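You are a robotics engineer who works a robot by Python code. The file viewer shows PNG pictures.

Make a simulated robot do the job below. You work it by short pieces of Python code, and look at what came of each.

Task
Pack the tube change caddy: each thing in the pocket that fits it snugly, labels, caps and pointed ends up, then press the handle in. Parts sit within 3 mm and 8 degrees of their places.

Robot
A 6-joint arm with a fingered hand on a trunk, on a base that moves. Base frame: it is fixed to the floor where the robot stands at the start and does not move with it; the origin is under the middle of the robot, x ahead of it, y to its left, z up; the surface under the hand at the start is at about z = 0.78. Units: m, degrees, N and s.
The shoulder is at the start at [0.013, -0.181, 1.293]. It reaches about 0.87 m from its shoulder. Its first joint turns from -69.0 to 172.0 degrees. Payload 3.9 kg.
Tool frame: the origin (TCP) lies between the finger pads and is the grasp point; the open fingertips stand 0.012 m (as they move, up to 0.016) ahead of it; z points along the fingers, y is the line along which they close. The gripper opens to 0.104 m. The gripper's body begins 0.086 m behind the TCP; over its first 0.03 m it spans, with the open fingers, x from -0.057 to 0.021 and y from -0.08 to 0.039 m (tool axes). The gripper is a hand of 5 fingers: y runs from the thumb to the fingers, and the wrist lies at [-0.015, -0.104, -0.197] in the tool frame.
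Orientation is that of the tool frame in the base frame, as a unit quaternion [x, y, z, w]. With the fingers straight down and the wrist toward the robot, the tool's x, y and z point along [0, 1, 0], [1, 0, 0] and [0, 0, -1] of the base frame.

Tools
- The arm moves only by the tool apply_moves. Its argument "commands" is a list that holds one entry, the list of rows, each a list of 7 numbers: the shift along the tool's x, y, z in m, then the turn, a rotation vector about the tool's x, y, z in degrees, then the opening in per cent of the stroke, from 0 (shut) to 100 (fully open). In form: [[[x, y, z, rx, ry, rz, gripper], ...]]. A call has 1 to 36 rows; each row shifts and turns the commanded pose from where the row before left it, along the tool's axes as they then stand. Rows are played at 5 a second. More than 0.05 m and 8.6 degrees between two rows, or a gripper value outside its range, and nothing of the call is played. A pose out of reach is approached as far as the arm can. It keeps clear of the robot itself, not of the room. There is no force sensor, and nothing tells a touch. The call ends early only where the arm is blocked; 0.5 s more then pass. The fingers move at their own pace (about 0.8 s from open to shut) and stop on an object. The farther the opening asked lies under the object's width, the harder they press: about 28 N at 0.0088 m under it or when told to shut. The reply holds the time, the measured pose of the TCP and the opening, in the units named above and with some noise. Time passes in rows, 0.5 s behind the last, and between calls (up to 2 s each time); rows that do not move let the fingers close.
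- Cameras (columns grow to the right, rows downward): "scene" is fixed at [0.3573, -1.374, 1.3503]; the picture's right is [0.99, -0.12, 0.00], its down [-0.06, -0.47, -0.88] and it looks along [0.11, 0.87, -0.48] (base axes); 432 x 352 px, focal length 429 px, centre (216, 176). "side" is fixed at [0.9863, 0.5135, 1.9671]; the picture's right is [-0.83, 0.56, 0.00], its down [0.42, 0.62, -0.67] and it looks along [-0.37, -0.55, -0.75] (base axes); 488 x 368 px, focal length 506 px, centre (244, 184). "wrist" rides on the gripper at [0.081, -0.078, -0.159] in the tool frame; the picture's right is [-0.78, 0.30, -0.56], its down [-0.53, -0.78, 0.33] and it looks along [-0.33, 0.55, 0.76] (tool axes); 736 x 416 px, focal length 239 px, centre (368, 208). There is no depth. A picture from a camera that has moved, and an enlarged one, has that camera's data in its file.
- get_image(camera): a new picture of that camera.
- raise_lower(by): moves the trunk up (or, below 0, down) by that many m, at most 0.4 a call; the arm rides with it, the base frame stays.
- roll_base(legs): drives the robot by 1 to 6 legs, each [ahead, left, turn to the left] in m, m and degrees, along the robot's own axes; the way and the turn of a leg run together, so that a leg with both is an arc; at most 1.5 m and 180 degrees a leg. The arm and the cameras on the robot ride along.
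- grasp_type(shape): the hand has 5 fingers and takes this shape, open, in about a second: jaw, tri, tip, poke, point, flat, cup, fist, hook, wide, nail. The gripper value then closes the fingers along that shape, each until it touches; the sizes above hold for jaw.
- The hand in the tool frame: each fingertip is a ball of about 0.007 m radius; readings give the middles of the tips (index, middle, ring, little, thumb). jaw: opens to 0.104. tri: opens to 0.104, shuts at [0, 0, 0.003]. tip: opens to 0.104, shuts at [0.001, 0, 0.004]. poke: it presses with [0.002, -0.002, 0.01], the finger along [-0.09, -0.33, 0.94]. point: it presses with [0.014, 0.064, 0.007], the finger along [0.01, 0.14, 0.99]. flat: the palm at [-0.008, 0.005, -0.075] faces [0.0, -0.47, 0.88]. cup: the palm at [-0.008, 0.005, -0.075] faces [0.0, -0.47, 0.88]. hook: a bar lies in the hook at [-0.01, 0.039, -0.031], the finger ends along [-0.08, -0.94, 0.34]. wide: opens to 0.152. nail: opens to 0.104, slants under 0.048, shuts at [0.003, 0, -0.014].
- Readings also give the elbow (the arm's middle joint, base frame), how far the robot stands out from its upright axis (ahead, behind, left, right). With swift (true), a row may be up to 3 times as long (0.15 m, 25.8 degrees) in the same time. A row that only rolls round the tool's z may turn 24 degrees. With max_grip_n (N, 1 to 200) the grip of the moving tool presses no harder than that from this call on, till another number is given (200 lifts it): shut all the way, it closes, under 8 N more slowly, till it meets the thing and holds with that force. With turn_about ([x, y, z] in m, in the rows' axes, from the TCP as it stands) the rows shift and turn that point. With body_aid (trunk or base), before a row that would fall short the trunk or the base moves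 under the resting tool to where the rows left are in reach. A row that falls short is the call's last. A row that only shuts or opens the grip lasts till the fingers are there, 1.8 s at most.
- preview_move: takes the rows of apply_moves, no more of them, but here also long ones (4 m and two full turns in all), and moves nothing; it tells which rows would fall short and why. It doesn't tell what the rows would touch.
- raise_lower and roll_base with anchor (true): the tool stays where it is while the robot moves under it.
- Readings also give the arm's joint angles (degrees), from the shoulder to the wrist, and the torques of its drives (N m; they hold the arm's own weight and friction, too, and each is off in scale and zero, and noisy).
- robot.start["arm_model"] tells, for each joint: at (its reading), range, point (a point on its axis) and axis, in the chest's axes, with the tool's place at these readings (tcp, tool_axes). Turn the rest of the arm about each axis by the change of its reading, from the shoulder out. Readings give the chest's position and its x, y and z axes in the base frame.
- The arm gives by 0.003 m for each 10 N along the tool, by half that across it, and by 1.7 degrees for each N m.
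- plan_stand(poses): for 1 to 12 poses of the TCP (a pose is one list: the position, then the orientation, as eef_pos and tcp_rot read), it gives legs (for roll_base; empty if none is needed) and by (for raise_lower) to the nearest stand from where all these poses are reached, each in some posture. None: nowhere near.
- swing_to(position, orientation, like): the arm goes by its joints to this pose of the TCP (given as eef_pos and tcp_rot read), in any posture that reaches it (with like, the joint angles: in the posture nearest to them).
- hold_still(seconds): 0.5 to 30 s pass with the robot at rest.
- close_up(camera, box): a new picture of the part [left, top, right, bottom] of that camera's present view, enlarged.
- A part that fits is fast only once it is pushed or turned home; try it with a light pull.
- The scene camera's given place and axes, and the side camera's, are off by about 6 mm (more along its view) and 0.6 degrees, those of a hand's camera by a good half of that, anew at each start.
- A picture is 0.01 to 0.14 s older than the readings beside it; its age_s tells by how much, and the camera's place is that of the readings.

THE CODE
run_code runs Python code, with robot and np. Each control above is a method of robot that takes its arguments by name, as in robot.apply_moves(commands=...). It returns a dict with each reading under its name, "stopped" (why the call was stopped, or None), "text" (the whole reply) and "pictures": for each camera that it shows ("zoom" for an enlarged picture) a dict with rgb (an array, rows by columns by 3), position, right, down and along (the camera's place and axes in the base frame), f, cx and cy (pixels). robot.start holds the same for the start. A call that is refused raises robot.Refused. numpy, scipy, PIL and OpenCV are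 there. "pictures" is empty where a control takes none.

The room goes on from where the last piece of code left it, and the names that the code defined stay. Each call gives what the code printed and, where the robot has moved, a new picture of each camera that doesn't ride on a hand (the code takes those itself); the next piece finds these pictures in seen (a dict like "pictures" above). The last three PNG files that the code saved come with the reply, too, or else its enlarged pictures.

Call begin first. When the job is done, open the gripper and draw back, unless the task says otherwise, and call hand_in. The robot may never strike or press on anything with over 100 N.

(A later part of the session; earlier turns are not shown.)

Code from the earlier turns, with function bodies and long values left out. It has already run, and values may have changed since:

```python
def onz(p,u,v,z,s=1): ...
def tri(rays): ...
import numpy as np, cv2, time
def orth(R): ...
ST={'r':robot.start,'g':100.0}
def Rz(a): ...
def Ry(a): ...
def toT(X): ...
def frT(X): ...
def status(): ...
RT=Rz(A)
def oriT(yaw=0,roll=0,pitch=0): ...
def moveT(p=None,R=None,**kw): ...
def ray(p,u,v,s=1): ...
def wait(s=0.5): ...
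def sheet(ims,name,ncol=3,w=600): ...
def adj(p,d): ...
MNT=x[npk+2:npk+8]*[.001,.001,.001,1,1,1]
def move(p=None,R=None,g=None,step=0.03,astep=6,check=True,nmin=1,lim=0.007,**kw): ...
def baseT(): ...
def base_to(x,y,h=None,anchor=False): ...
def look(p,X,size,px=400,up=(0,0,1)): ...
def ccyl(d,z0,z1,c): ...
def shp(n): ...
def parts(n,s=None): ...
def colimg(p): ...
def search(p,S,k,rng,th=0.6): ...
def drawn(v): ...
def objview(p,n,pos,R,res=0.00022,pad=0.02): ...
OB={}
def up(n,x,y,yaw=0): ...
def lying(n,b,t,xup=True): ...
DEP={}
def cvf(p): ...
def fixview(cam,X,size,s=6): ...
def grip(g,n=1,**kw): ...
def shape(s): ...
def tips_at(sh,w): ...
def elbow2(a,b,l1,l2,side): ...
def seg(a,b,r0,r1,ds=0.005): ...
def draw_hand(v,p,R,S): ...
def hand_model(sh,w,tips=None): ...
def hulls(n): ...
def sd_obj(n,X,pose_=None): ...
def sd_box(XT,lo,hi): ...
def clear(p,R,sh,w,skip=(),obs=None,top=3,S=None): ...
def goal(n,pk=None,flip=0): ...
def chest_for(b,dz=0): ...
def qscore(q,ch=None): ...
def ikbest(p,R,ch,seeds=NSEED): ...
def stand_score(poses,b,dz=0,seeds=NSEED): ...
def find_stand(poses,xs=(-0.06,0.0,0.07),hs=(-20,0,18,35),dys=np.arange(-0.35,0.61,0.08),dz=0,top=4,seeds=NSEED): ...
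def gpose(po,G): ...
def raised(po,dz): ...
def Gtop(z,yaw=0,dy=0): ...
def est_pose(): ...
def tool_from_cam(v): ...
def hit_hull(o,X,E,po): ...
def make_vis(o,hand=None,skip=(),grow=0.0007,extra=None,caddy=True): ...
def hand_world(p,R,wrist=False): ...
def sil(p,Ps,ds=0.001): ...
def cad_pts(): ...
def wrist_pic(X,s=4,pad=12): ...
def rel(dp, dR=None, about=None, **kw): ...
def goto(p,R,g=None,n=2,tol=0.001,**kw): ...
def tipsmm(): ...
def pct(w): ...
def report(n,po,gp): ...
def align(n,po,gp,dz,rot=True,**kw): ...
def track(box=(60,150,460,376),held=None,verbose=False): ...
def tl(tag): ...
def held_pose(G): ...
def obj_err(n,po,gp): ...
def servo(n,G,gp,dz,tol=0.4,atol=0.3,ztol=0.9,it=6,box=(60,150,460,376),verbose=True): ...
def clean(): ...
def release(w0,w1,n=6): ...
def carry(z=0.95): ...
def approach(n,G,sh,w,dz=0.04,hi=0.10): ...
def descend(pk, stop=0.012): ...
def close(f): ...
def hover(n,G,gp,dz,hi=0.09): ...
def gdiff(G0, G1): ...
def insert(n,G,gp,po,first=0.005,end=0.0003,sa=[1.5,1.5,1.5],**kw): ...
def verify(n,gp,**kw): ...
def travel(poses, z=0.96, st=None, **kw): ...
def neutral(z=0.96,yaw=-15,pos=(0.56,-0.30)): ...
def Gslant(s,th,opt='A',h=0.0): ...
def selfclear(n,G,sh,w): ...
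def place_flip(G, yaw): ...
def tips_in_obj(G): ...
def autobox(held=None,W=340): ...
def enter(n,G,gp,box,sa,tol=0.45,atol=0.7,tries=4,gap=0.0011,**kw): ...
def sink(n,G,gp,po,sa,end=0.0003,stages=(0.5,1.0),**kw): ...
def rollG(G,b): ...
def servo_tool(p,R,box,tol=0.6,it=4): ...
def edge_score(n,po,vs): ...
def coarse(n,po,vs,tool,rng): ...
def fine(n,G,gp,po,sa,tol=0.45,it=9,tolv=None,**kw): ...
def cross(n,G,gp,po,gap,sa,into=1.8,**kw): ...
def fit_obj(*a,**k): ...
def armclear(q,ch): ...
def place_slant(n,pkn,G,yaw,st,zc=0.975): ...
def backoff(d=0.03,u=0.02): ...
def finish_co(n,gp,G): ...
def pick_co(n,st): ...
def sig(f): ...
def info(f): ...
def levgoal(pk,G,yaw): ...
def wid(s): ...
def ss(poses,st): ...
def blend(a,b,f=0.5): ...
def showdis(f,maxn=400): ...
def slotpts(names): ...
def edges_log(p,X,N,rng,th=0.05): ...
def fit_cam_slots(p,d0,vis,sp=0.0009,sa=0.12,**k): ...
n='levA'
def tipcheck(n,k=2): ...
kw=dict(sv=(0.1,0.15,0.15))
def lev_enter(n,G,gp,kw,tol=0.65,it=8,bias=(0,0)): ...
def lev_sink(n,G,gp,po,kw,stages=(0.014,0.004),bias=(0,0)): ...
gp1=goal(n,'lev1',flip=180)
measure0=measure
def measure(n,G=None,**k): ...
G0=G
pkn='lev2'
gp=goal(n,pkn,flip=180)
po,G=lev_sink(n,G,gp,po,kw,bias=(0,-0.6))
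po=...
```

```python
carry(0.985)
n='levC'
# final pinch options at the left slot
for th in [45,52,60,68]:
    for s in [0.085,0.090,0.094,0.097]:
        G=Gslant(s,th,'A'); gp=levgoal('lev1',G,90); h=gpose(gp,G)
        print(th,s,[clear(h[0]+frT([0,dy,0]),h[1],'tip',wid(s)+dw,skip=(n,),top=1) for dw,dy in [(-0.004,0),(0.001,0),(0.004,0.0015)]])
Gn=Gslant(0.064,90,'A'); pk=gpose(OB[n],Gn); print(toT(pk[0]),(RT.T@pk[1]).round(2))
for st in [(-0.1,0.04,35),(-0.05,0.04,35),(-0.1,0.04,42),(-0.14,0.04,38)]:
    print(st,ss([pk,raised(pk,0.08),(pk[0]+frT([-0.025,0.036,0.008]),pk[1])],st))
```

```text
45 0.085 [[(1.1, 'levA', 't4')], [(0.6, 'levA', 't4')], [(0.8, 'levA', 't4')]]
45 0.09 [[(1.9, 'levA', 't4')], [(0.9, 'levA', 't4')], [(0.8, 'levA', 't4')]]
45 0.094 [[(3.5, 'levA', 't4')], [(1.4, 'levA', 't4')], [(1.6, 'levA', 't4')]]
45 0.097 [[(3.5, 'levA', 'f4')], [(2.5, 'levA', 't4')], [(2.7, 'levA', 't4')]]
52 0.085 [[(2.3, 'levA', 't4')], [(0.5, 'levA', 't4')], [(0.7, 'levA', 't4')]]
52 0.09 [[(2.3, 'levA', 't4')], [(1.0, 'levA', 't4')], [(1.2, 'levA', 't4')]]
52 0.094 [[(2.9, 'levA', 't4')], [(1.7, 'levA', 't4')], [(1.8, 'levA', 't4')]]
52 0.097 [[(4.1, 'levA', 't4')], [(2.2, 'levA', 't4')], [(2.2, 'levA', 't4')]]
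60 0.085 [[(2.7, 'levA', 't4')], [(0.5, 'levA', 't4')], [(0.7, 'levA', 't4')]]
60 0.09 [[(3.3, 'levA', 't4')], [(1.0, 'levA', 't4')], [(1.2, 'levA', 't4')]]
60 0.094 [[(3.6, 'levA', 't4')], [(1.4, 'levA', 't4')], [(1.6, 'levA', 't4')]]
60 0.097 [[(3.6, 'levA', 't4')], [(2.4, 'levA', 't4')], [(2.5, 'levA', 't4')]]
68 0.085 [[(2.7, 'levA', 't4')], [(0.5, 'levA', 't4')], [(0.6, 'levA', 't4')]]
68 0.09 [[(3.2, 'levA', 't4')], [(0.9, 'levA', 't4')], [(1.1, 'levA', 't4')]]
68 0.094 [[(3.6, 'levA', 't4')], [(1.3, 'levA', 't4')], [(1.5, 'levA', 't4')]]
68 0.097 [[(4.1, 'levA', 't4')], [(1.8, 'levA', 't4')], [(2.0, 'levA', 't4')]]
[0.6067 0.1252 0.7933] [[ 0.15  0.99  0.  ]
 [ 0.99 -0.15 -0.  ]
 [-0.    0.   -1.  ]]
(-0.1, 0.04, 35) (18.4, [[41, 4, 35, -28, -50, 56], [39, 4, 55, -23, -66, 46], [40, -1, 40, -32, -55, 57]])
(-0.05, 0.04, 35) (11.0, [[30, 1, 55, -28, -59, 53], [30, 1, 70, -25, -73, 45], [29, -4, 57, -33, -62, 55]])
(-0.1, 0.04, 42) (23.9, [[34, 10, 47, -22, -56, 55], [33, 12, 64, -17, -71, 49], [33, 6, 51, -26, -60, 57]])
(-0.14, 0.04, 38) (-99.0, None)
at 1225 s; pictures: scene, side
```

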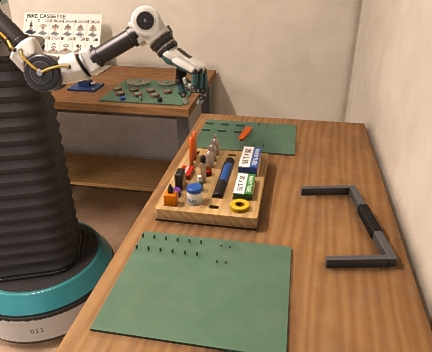

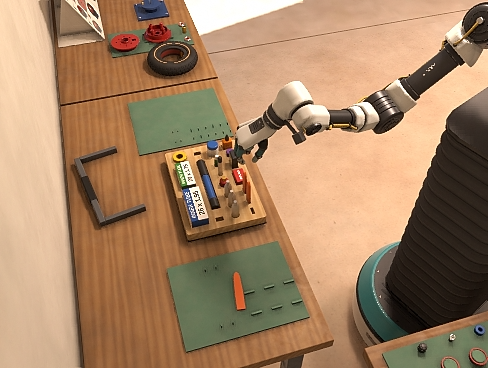

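```python
base_to(-0.08,0.04,42); status()
move(pk[0]+[0,0,0.12],pk[1]); 
shape('nail'); grip(pct(0.031),n=3); wait(0.5)
print(ST['r']['gripper_width'],tipsmm())
move(pk[0]+[0,0,0.035],pk[1],step=0.015); wait(0.5)
po,_=measure(n,None,over_caddy=False,sa=[1,1,2])
print(toT(po[0])*1000, toT(OB[n][0])*1000); print((RT.T@po[1]).round(3)); print(tipsmm())
tp=ST['tool']
sheet([fixview('scene',tp[0]-[0,0,0.015],0.05)['rgb'],fixview('side',tp[0]-[0,0,0.015],0.05)['rgb']],'f.png',2,800)
```

```text
t 1227.9 T-pos [0.6351 0.1039 0.9855] w 0.018 q [ 33.8  19.4  83.8  -0.5 -81.2  14.5] base [-0.0682, 0.0586, 24.0] trunk [-0.396, 0.061]
0.0317 [[1.7, 23.2, -13.4], [-8.2, -3.5, -47.0], [-24.8, -7.0, -54.3], [-36.9, -7.9, -62.0], [2.1, -22.7, -15.5]]
[616.3532 187.2347 790.41  ] [616.5722 188.4507 789.6704]
[[-0.017 -0.988 -0.154]
 [ 0.003  0.154 -0.988]
 [ 1.    -0.017  0.001]]
[[1.7, 23.2, -13.4], [-8.2, -3.5, -47.0], [-24.8, -7.0, -54.3], [-36.9, -7.9, -62.0], [2.1, -22.7, -15.5]]
at 1236 s; pictures: scene, side, m.png, f.png
```

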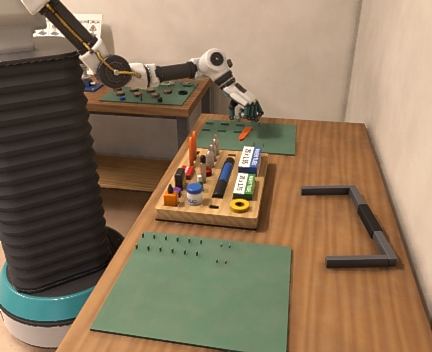

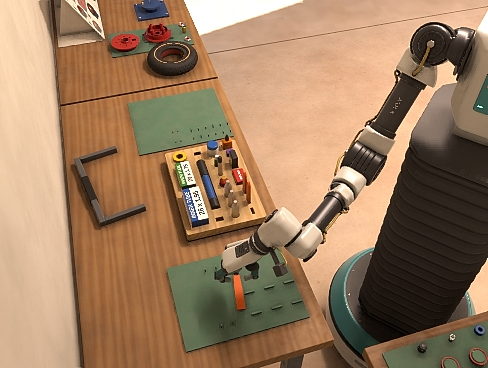

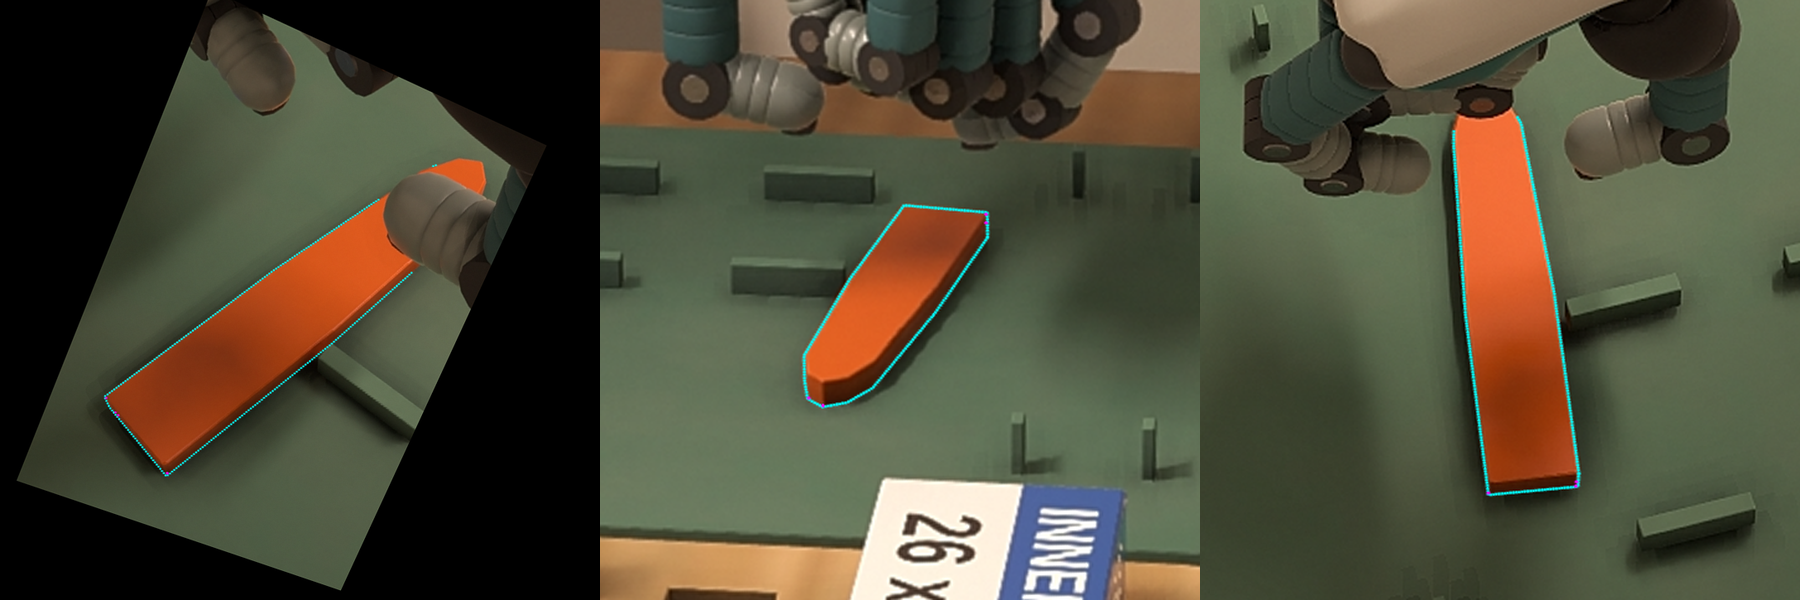

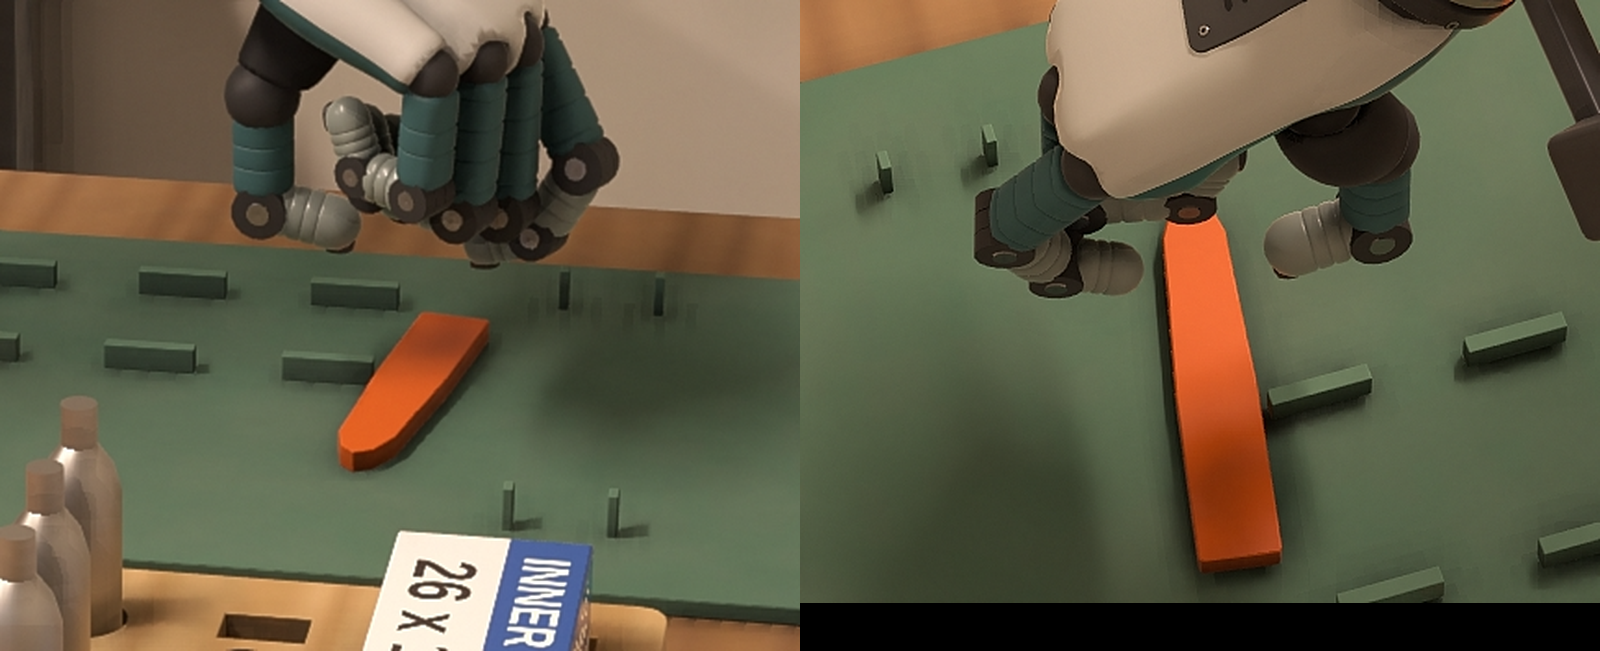

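```python
c=tp[0]-[0,0,0.015]
fa=fixview('scene',c,0.05); fb=fixview('side',c,0.05)
def rr(p,u,v):
    k=p['rgb'].shape[1]/800
    return ray(p,u*k,v*k)
for a,b in [((509,483),(190,127)),((614,490),(83,153))]:
    X=tri([rr(fa,*a),rr(fb,*b)]); print(toT(X[0] if isinstance(X,tuple) else X)*1000, X)
for a in [(565,270),(659,275)]:
    k=fa['rgb'].shape[1]/800; print(toT(onz(fa,a[0]*k,a[1]*k,0.803))*1000)
```

```text
[647.3587  47.0202 800.4942] (array([ 0.6314, -0.1504,  0.8005]), [0.0006, 0.0006])
[677.3358  46.8623 800.6759] (array([ 0.6599, -0.1596,  0.8007]), [0.0003, 0.0003])
[648.0869 207.3927 803.    ]
[677.2815 208.25   803.    ]
at 1236 s; pictures: 4395_zoom.png, 4396_zoom.png
```

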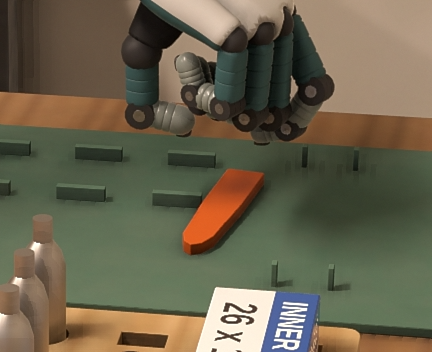

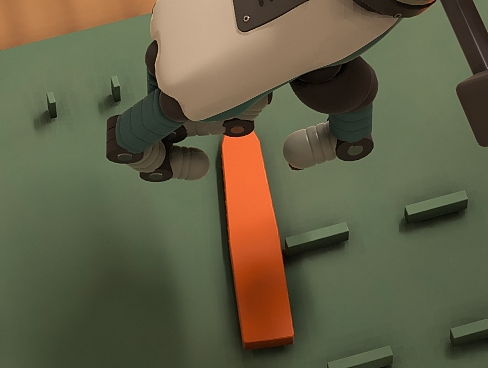

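```python
OB[n]=blend(OB[n],po,0.6)
cen=OB[n][0]+OB[n][1][:,2]*0.068; 
yawC=np.degrees(np.arctan2(*(RT.T@-OB[n][1][:,1])[[1,0]])); print(yawC)
Rn=RT@Ry(-2.0)@RT.T@oriT(yawC)
tm=np.array([0.002,0.0002,-0.0145])
def nailpose(z): return np.r_[cen[:2],z]-Rn@tm
goto(nailpose(0.812),Rn,tol=0.001)
move(nailpose(0.7985),Rn,step=0.004,check=False); wait(0.5)
p,R=est_pose(); T_=np.array(ST['r']['fingertips'])[[0,4]]; print(toT((p+T_@R.T)[0])*1000,toT((p+T_@R.T)[1])*1000,toT(cen)*1000)
c=np.r_[cen[:2],0.795]
sheet([fixview('scene',c,0.05)['rgb'],fixview('side',c,0.05)['rgb'],look(adj(wrist_pic(np.array([c+[0.04,0.04,0],c-[0.04,0.04,0],c+[0.04,-0.04,0.01],c+[-0.04,0.04,0]])),MNT),c,0.08,600)['rgb']],'f.png',3,600)
```

```text
-8.888034116532014
[628.3458 116.543  798.8335] [583.0208 124.0745 799.3829] [605.9335 120.5378 790.1949]
at 1240 s; pictures: scene, side, f.png
```

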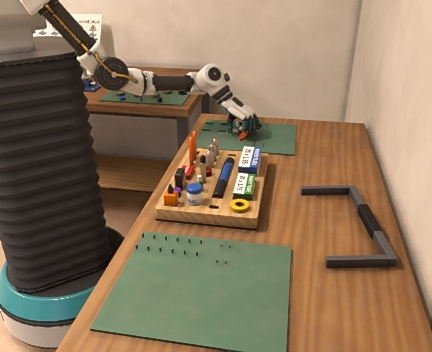

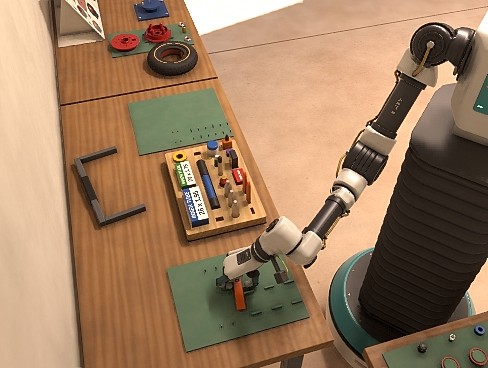

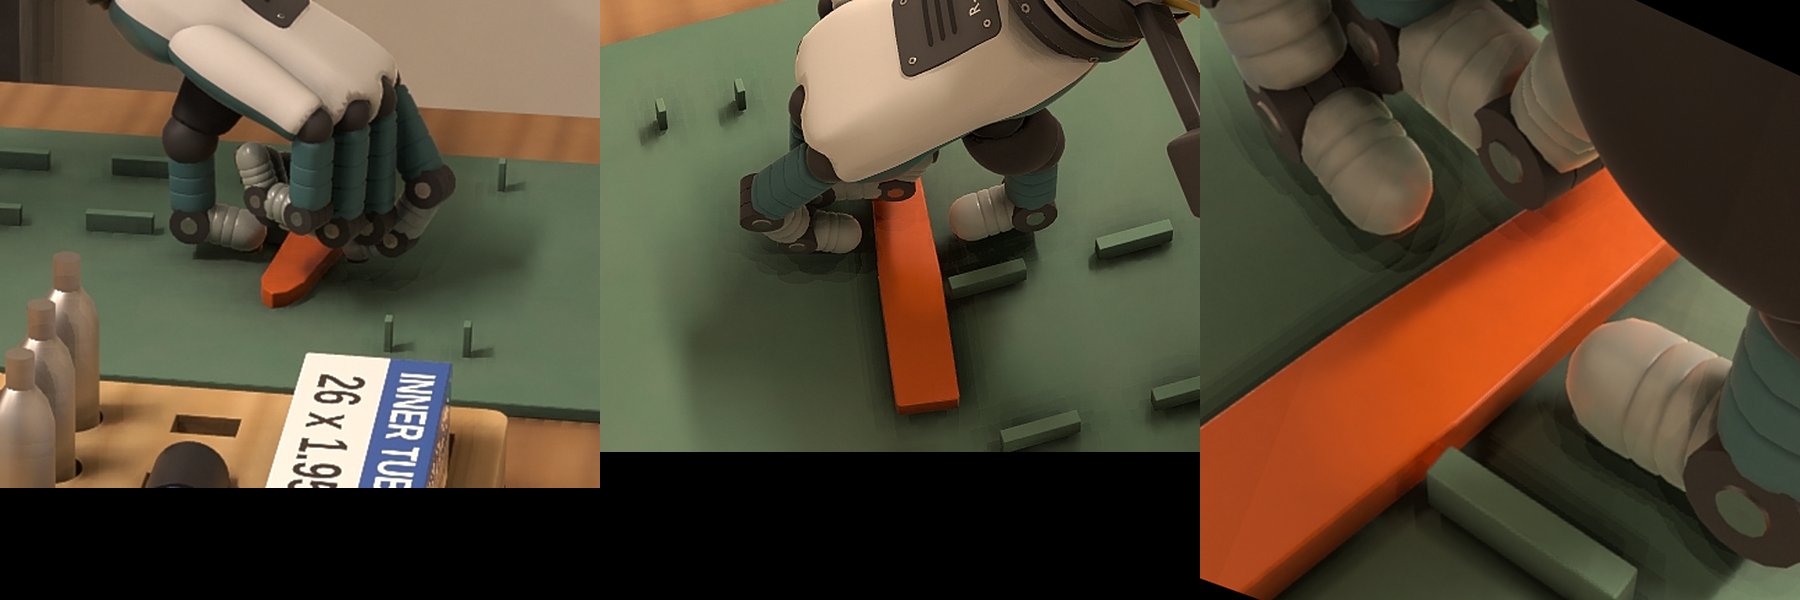

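```python
move(nailpose(0.7925),Rn,step=0.003,check=False)
p,R=est_pose(); T_=np.array(ST['r']['fingertips'])[[0,4]]; print(toT((p+T_@R.T)[0])*1000,toT((p+T_@R.T)[1])*1000,tipsmm())
close(5)
p,R=est_pose(); T_=np.array(ST['r']['fingertips'])[[0,4]]; print(toT((p+T_@R.T)[0])*1000,toT((p+T_@R.T)[1])*1000)
rel([0,0,0.008],step=0.008,check=False); wait(0.5)
p,R=est_pose(); T_=np.array(ST['r']['fingertips'])[[0,4]]; print(toT((p+T_@R.T)[0])*1000,toT((p+T_@R.T)[1])*1000,ST['r']['gripper_width'])
old=OB[n]; OB[n]=(old[0]+[0,0,0.003],old[1])
po,_=measure(n,None,over_caddy=False,sa=[3,4,3],sp=0.004,rngs=(0.006,0.003,0.002,0.0012,0.0008)); OB[n]=old
tp=ST['tool']; G=(po[1].T@(tp[0]-po[0]),po[1].T@tp[1]); print(toT(po[0])*1000,(RT.T@po[1]).round(3),tips_in_obj(G))
```

```text
[629.9818 117.5439 793.9377] [583.9487 124.3686 794.0952] [[1.7, 23.2, -13.4], [-8.2, -3.5, -47.0], [-24.8, -7.0, -54.3], [-36.9, -7.9, -62.0], [1.3, -23.3, -15.2]]
w 0.0164 [[3.1, 13.5, -14.1], [-8.9, -3.4, -55.0], [-25.6, -7.0, -62.6], [-36.3, -7.3, -67.4], [2.3, -17.5, -16.5]]
[619.5841 120.5869 793.1716] [588.7763 124.6245 794.5778]
[619.7337 120.9138 801.574 ] [590.017  124.6732 802.2793] 0.016
[614.7677 188.3501 795.8133] [[-0.093 -0.985 -0.144]
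 [ 0.037  0.141 -0.989]
 [ 0.995 -0.097  0.023]] [[3.0, -14.8, 66.4], [6.6, 14.9, 67.0]]
at 1245 s; pictures: scene, side, m.png
```

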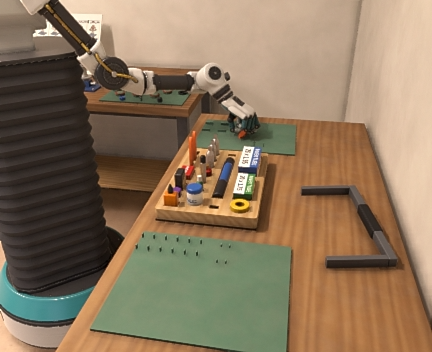

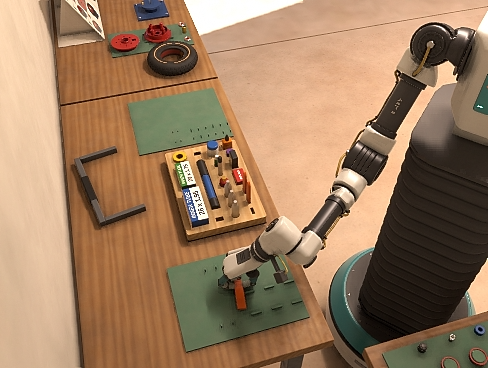

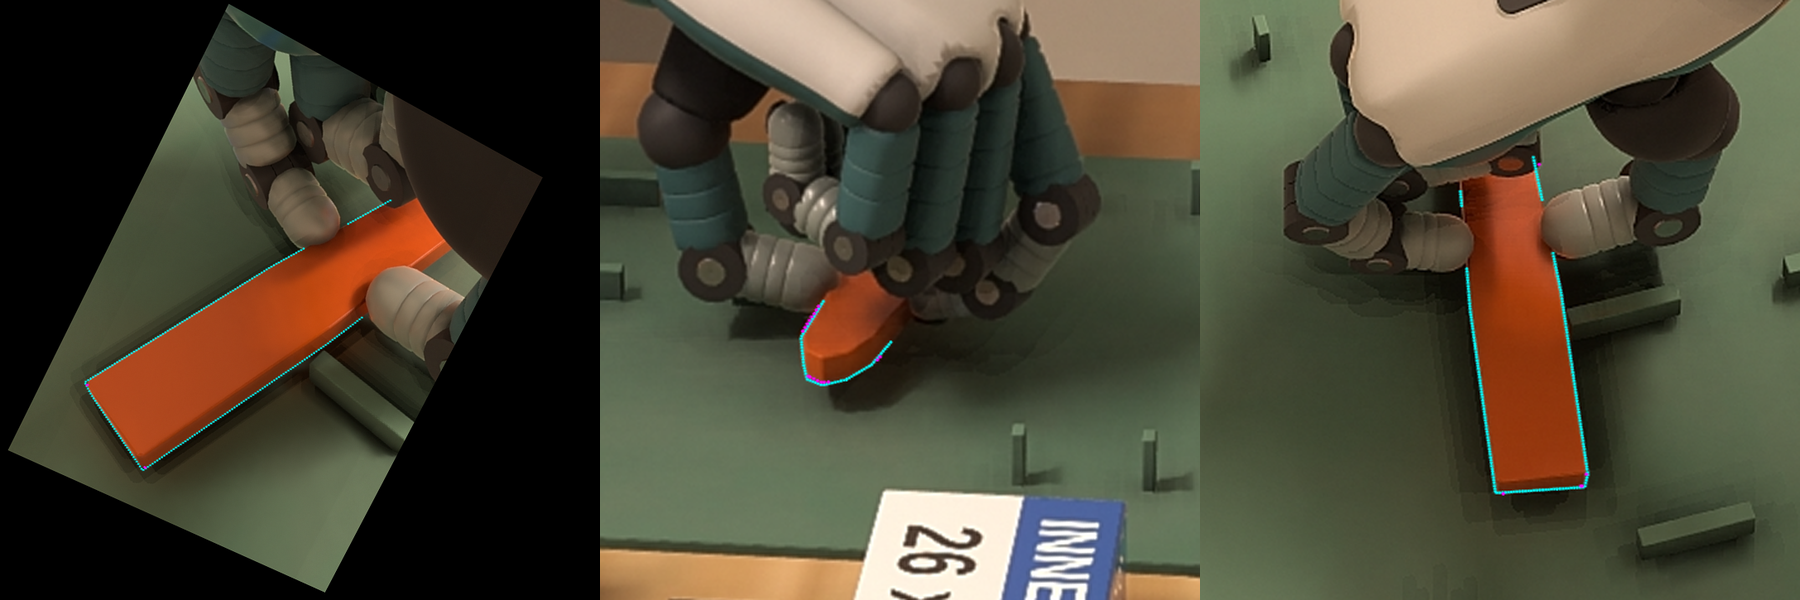

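```python
rel([0,0,0.008],step=0.008,check=False)
p,R=ST['cmd']; pin=p+R@tm
dR=Rz(8.2); tgt=frT([0.5823,0.1595,0]); tgt[2]=pin[2]
R2=dR@R
move(tgt-R2@tm,R2,step=0.008,check=False)
tgt[2]=0.8045
move(tgt-R2@tm,R2,step=0.003,check=False)
w_=ST['r']['gripper_width']; print(w_,tipsmm())
p,R=est_pose(); Ro=R@G[1].T; OB[n]=(p-Ro@G[0],Ro); print(toT(OB[n][0])*1000)
po,_=measure(n,None,over_caddy=False,sa=[4,4,3],sp=0.004,rngs=(0.006,0.003,0.002,0.0012,0.0008)); OB[n]=po
tp=ST['tool']; G=(po[1].T@(tp[0]-po[0]),po[1].T@tp[1]); print(toT(po[0])*1000,(RT.T@po[1]).round(3),tips_in_obj(G))
```

```text
0.0153 [[3.1, 13.5, -14.1], [-9.4, -2.7, -57.2], [-25.5, -4.6, -64.0], [-37.3, -6.0, -69.3], [2.9, -17.1, -15.4]]
[582.547  226.2853 799.5216]
[586.0734 227.374  800.1358] [[-0.091 -0.994 -0.054]
 [ 0.024  0.052 -0.998]
 [ 0.996 -0.092  0.019]] [[2.9, -14.9, 66.4], [6.0, 15.5, 67.7]]
at 1249 s; pictures: scene, side, m.png
```

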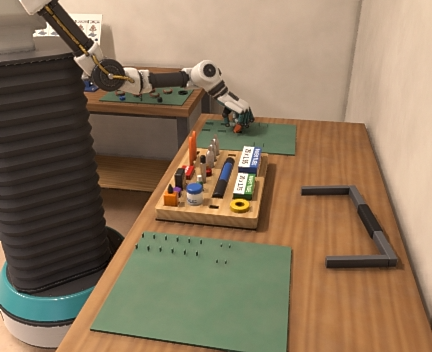

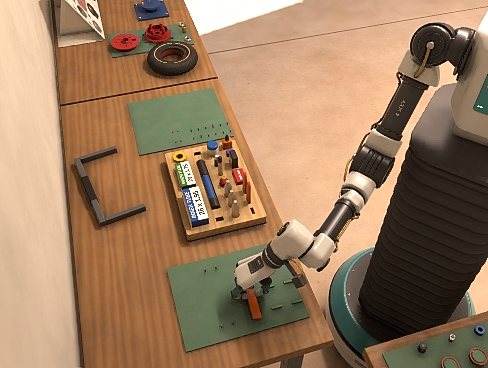

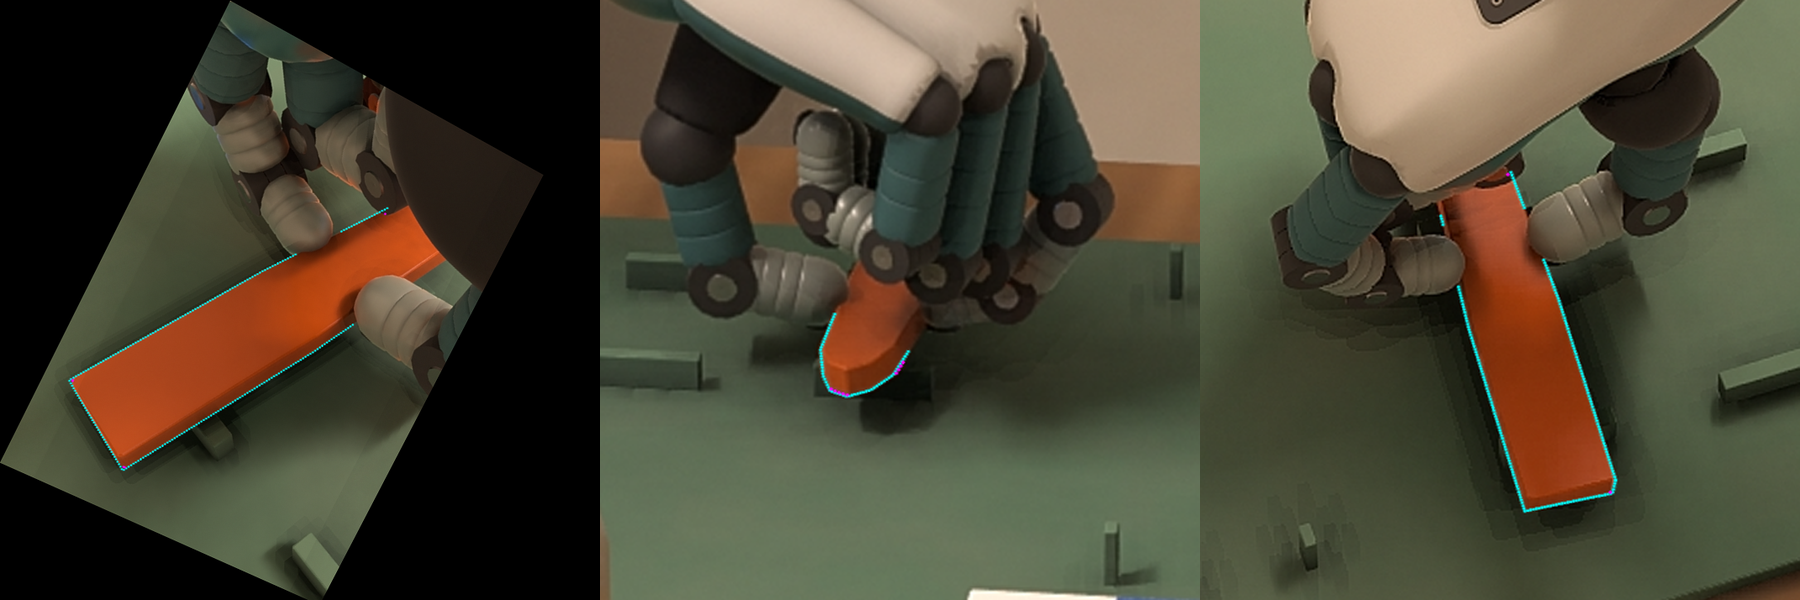

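```python
rel(frT([-0.0012,0,-0.002]),check=False); wait(0.5)
release(0.015,0.030,7)
rel([0,0,0.03],step=0.008); rel([0,0,0.04],step=0.02)
OB[n]=(np.r_[OB[n][0][:2]+frT([-0.0012,0,0])[:2],0.7985],RT@np.array([[0,-0.9985,-0.054],[0,0.054,-0.9985],[1,0,0]]))
po,_=measure(n,None,over_caddy=False,sa=[3,3,3],sp=0.003,rngs=(0.005,0.003,0.002,0.0012,0.0008)); OB[n]=po
print(toT(po[0])*1000,(RT.T@po[1]).round(3))
G=Gslant(0.094,55,'A'); pk=gpose(OB[n],G)
print(clear(pk[0],pk[1],'tip',0.027,skip=(n,),top=3))
for st in [(-0.08,0.04,42),(-0.15,0.04,42),(-0.15,0.04,35),(-0.12,0.04,45)]:
    print(st,ss([pk,raised(pk,0.08),raised(pk,0.15)],st))
```

```text
[584.7595 227.9577 799.0315] [[-0.015 -0.998 -0.06 ]
 [-0.001  0.06  -0.998]
 [ 1.    -0.015 -0.002]]
[(4.3, 'matL', 't4'), (5.7, 'rail5', 't0'), (9.3, 'table', 't4')]
(-0.08, 0.04, 42) (13.8, [[10, 19, 77, 14, -38, 56], [9, 24, 92, 15, -51, 61], [10, 28, 102, 17, -62, 64]])
(-0.15, 0.04, 42) (13.8, [[24, 21, 58, 24, -33, 44], [21, 25, 75, 22, -47, 51], [22, 29, 85, 23, -57, 55]])
(-0.15, 0.04, 35) (13.8, [[33, 14, 49, 23, -33, 34], [30, 16, 67, 19, -47, 43], [31, 18, 78, 18, -59, 46]])
(-0.12, 0.04, 45) (13.8, [[13, 24, 70, 19, -35, 55], [11, 29, 85, 19, -47, 61], [12, 35, 95, 22, -57, 65]])
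at 1254 s; pictures: scene, side, m.png
```

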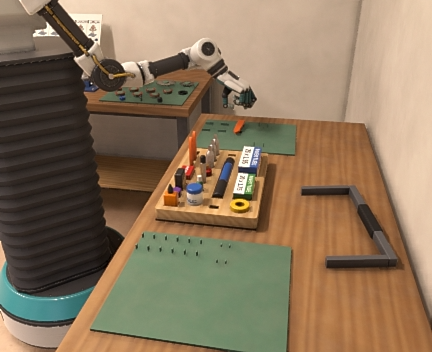

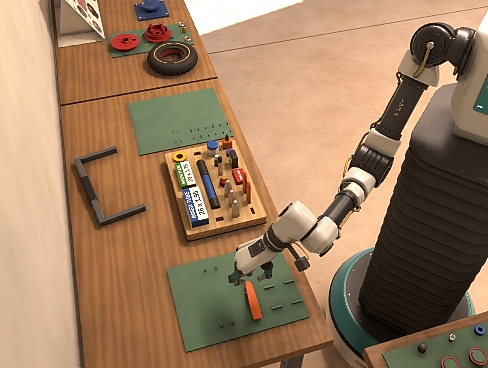

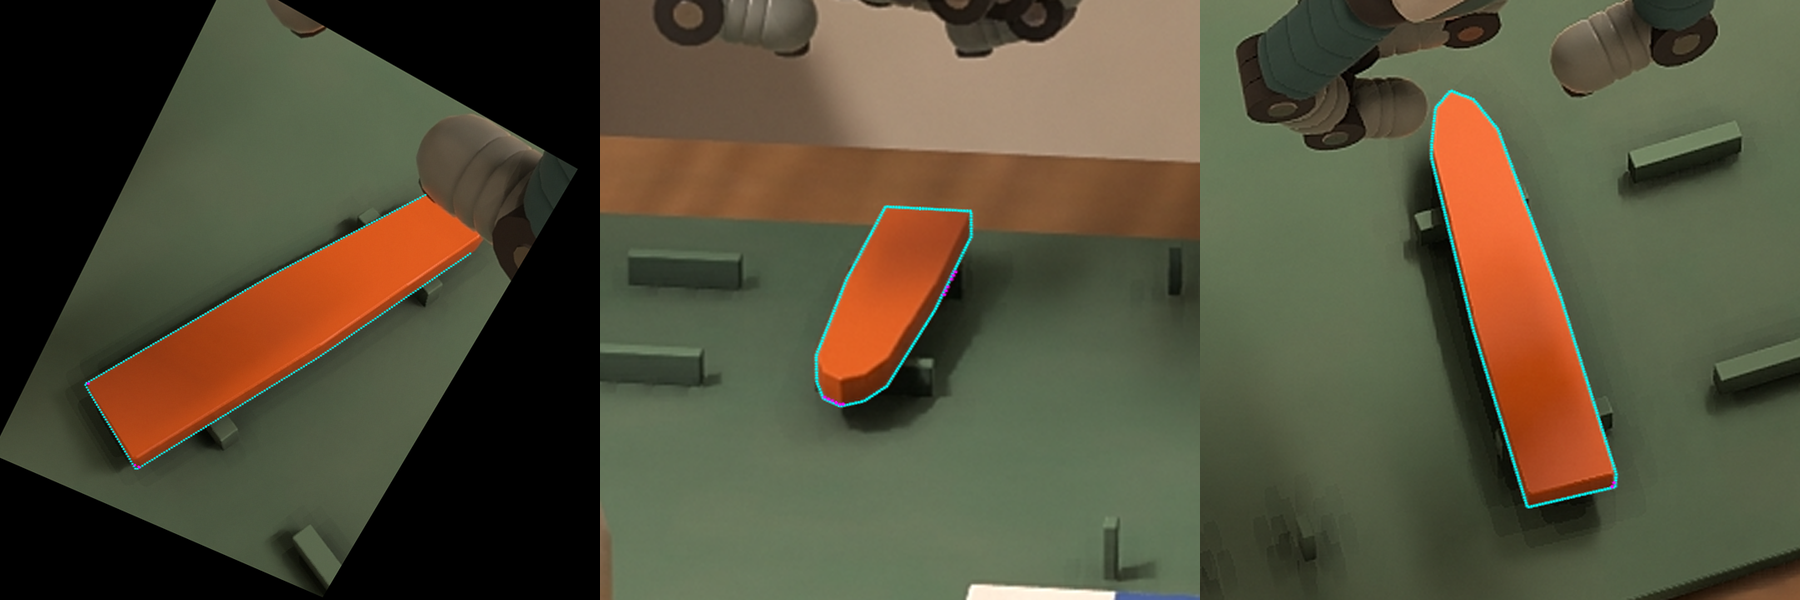

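```python
OB[n]=(np.r_[po[0][:2],0.7987],RT@orth(np.array([[0,-0.998,-0.06],[0,0.06,-0.998],[1,0,0]])))
G=Gslant(0.0935,56,'A',h=-0.0007); pk=gpose(OB[n],G)
approach(n,G,'tip',0.027,dz=0.028); status()
po,_=measure(n,None,over_caddy=False,sa=[1,1,2]); print(toT(po[0])*1000)
OB[n]=blend(OB[n],po,0.4); pk=gpose(OB[n],G)
descend(pk)
po,Gx,tt=tipcheck(n,3)
```

```text
clear [(3.8, 'matL', 't4'), (5.0, 'rail5', 't0'), (8.8, 'table', 't4')]
t 1260.3 T-pos [0.5786 0.1333 0.83  ] w 0.0276 q [ 10.5  19.6  82.8  12.7 -44.5  56.9] base [-0.0682, 0.0586, 24.1] trunk [-0.396, 0.061]
[585.7552 227.5466 798.2711]
at pick, off [-0.2  1.4  0.2] corr [-1.5  0.2 -0.5]
tips [[-2.2, -20.4, 91.6], [0.7, 21.1, 92.1]] z 797.0 obj [585.5236 227.5773 797.817 ]
at 1267 s; pictures: scene, side, m.png
```

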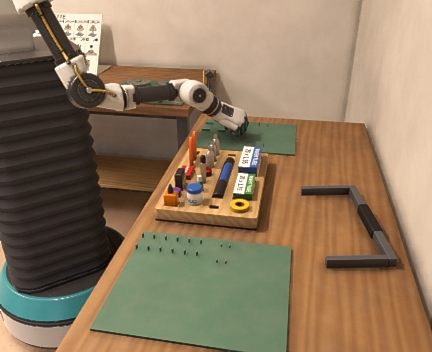

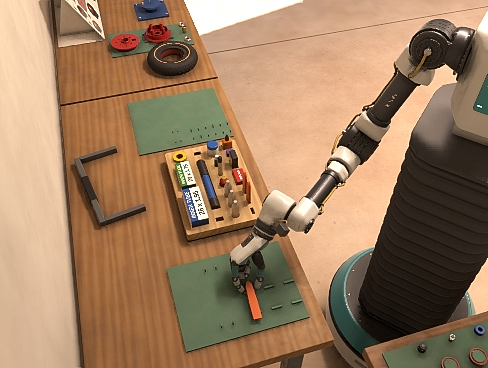

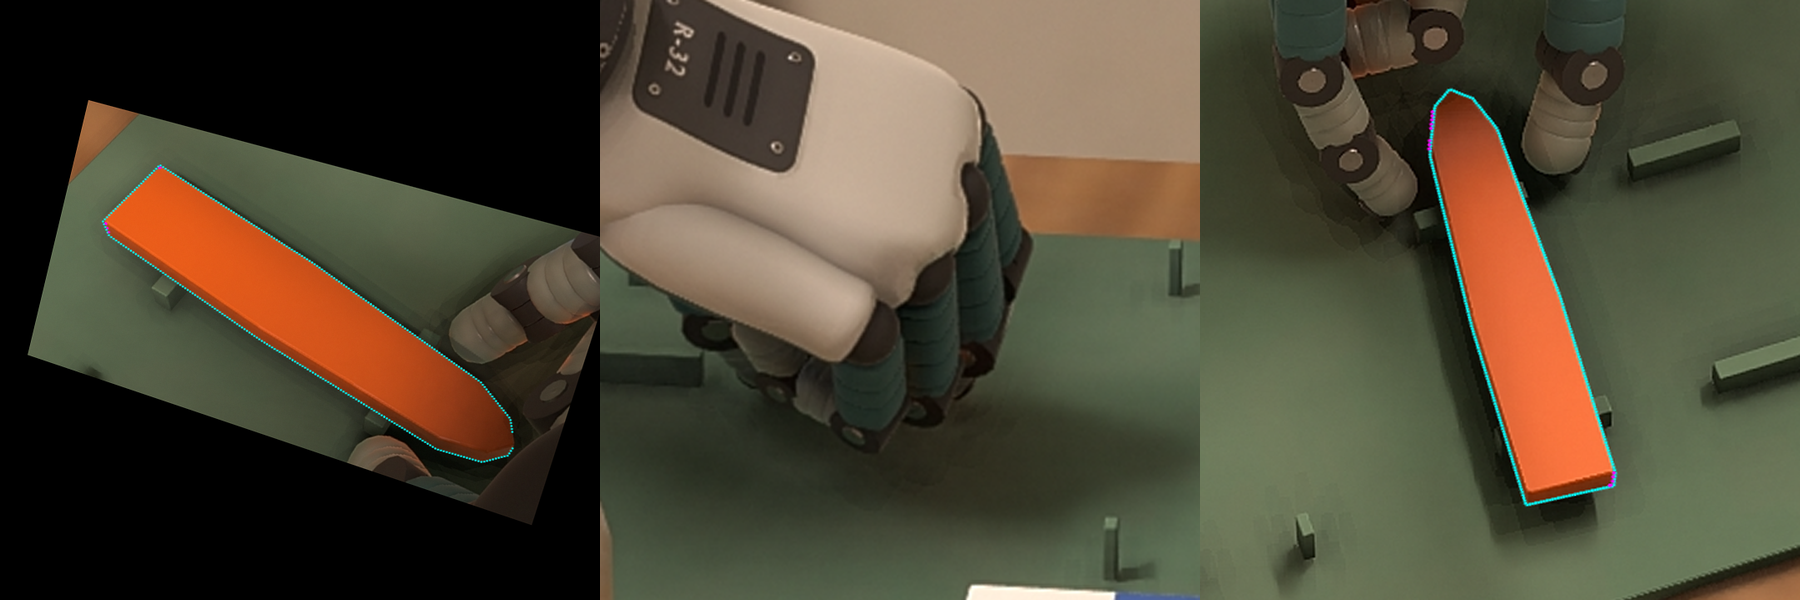

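```python
rel(frT([0,-0.0015,0.0005]),check=False); wait(0.5)
po,Gx,tt=tipcheck(n,2)
close(10)
tp=est_pose(); G=(po[1].T@(tp[0]-po[0]),po[1].T@tp[1])
rel([0,0,0.004],step=0.002); rel([0,0,0.018],step=0.004); wait(0.5)
G0=G
po,G=measure(n,G,over_caddy=False,sa=[3,6,3],rngs=(0.006,0.003,0.002,0.0012,0.0008))
print(gdiff(G0,G), tips_in_obj(G), ST['r']['gripper_width']); print(toT(po[0])*1000); print((RT.T@po[1]).round(3))
```

```text
tips [[-2.2, -19.6, 93.6], [0.6, 21.8, 94.1]] z 796.8 obj [584.9009 226.9325 797.6823]
w 0.014 [[0.7, 11.9, 4.4], [-8.2, -3.9, -57.8], [-25.3, -6.3, -64.3], [-35.9, -7.4, -69.5], [0.2, -14.5, 2.2]]
(array([-3.4994, -3.7765,  5.9625]), array([ 1.1714, -4.0868, -0.5766])) [[-1.6, -12.8, 93.0], [0.7, 13.5, 94.2]] 0.0141
[582.6845 225.0482 816.0013]
[[-0.03  -0.999 -0.04 ]
 [ 0.07   0.038 -0.997]
 [ 0.997 -0.033  0.069]]
at 1274 s; pictures: scene, side, m.png
```

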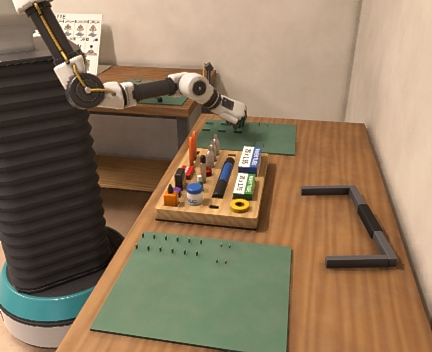

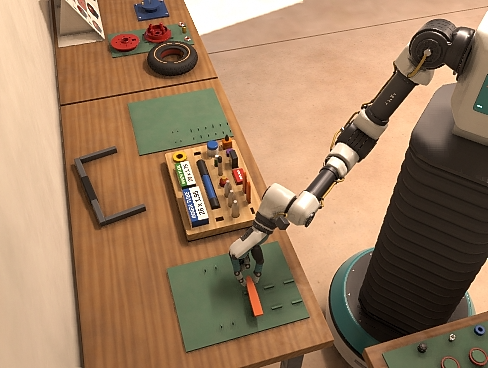

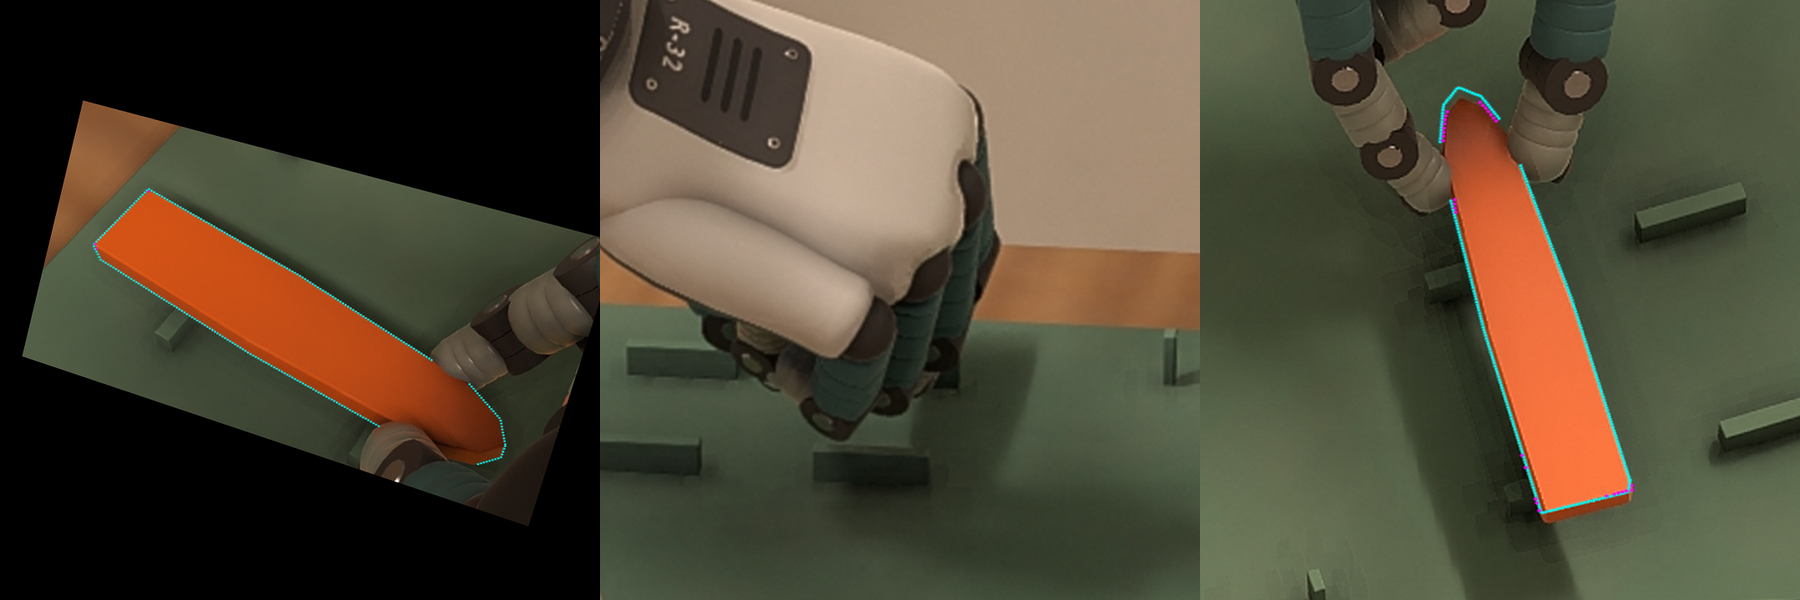

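```python
pkn='lev1'
Gm=blend(G0,G,0.3)
gp=levgoal(pkn,Gm,90); h=gpose(gp,Gm)
res=[]
for st in [(-0.15,0.04,10),(-0.15,0.04,18),(-0.2,0.04,15),(-0.12,0.04,10),(-0.18,0.04,22)]:
    r=ss([h,raised(h,0.06),raised(h,0.12)],st); print(st,r); res.append((r[0],st))
st=max(res)[1]; print(st)
carry(0.93); b=baseT(); print(b)
off=toT(h[0])[:2]-np.array(st[:2]); off=(Rz(b[2]-st[2])@np.r_[off,0])[:2]
tgt=np.array([b[0]+off[0],b[1]+off[1],1.0]); print(tgt)
cur=toT(ST['cmd'][0])
moveT((cur+tgt)/2+[0,0,0.02],oriT(35+b[2]-18),astep=4); status()
moveT(tgt,Rz(b[2]-st[2])@h[1],astep=4); status()
print(tipsmm())
```

```text
(-0.15, 0.04, 10) (22.7, [[18, 14, 88, 52, -53, -109], [19, 16, 96, 49, -59, -100], [22, 17, 102, 47, -66, -93]])
(-0.15, 0.04, 18) (34.2, [[9, 25, 94, 56, -45, -100], [10, 29, 102, 52, -50, -90], [12, 33, 109, 51, -55, -82]])
(-0.2, 0.04, 15) (33.3, [[23, 20, 78, 57, -49, -111], [23, 22, 87, 53, -55, -101], [26, 24, 94, 51, -61, -93]])
(-0.12, 0.04, 10) (22.2, [[12, 15, 95, 51, -53, -106], [13, 17, 103, 48, -59, -97], [17, 18, 110, 46, -66, -90]])
(-0.18, 0.04, 22) (30.0, [[10, 30, 90, 59, -41, -100], [10, 34, 98, 56, -46, -89], [12, 39, 104, 55, -50, -80]])
(-0.15, 0.04, 18)
[-0.0828  0.0353 41.65  ]
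[0.5641 0.1711 1.    ]
t 1279.6 T-pos [0.5706 0.1533 0.9849] w 0.014 q [ 31.7  24.7  92.   34.6 -87.1 -13.2] base [-0.0682, 0.0586, 24.0] trunk [-0.396, 0.061]
t 1284.1 T-pos [0.5625 0.1718 0.9996] w 0.0141 q [ 11.7  31.9 109.1  50.1 -55.4 -81.5] base [-0.0682, 0.0586, 24.1] trunk [-0.396, 0.061]
[[0.7, 11.9, 4.4], [-8.5, -3.1, -58.2], [-25.0, -5.1, -65.0], [-37.6, -6.1, -71.1], [0.2, -14.5, 2.2]]
at 1284 s; pictures: scene, side
```

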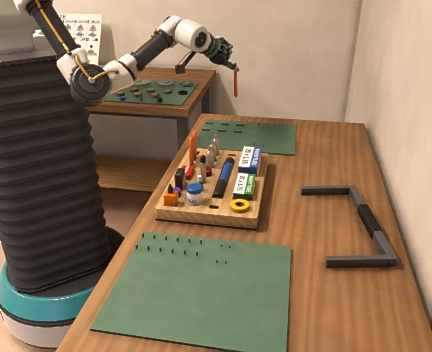

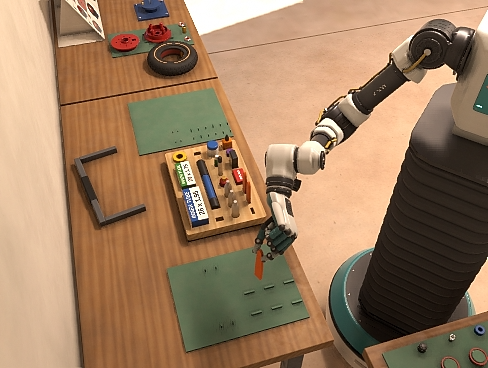

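```python
G=Gm
base_to(*st); status()
hover(n,G,(gp[0]+frT([0,0.002,0]),gp[1]),DEP[pkn]+0.018); wait(0.5)
fit_cam2=fit_cam_slots
kw=dict(sv=(0.08,0.2,0.2))
G0=G
po,G=measure(n,G,sa=[3,5,3],rngs=(0.006,0.003,0.002,0.0012,0.0008),**kw); report(n,po,gp); print(gdiff(G0,G),tips_in_obj(G),ST['camfit'])
```

```text
t 1287.0 T-pos [ 0.4977 -0.0925  0.999 ] w 0.0141 q [ 11.6  32.1 109.2  50.2 -55.4 -81.4] base [-0.1317, 0.0834, 0.9] trunk [-0.396, 0.061]
levC origin off [ 3.94 -0.45 49.31] far end off [ 1.18  0.88 49.27] rot [-0.64 -1.44 -3.06]
(array([-0.8717, -2.9162,  2.1795]), array([ 2.9079, -1.468 ,  1.0601])) [[-1.2, -13.1, 93.2], [-0.1, 13.3, 94.3]] (69, 74, 0.032, [-0.23, -0.39, 1.36, -0.03, 0.1, -0.05])
at 1291 s; pictures: scene, side, m.png
```

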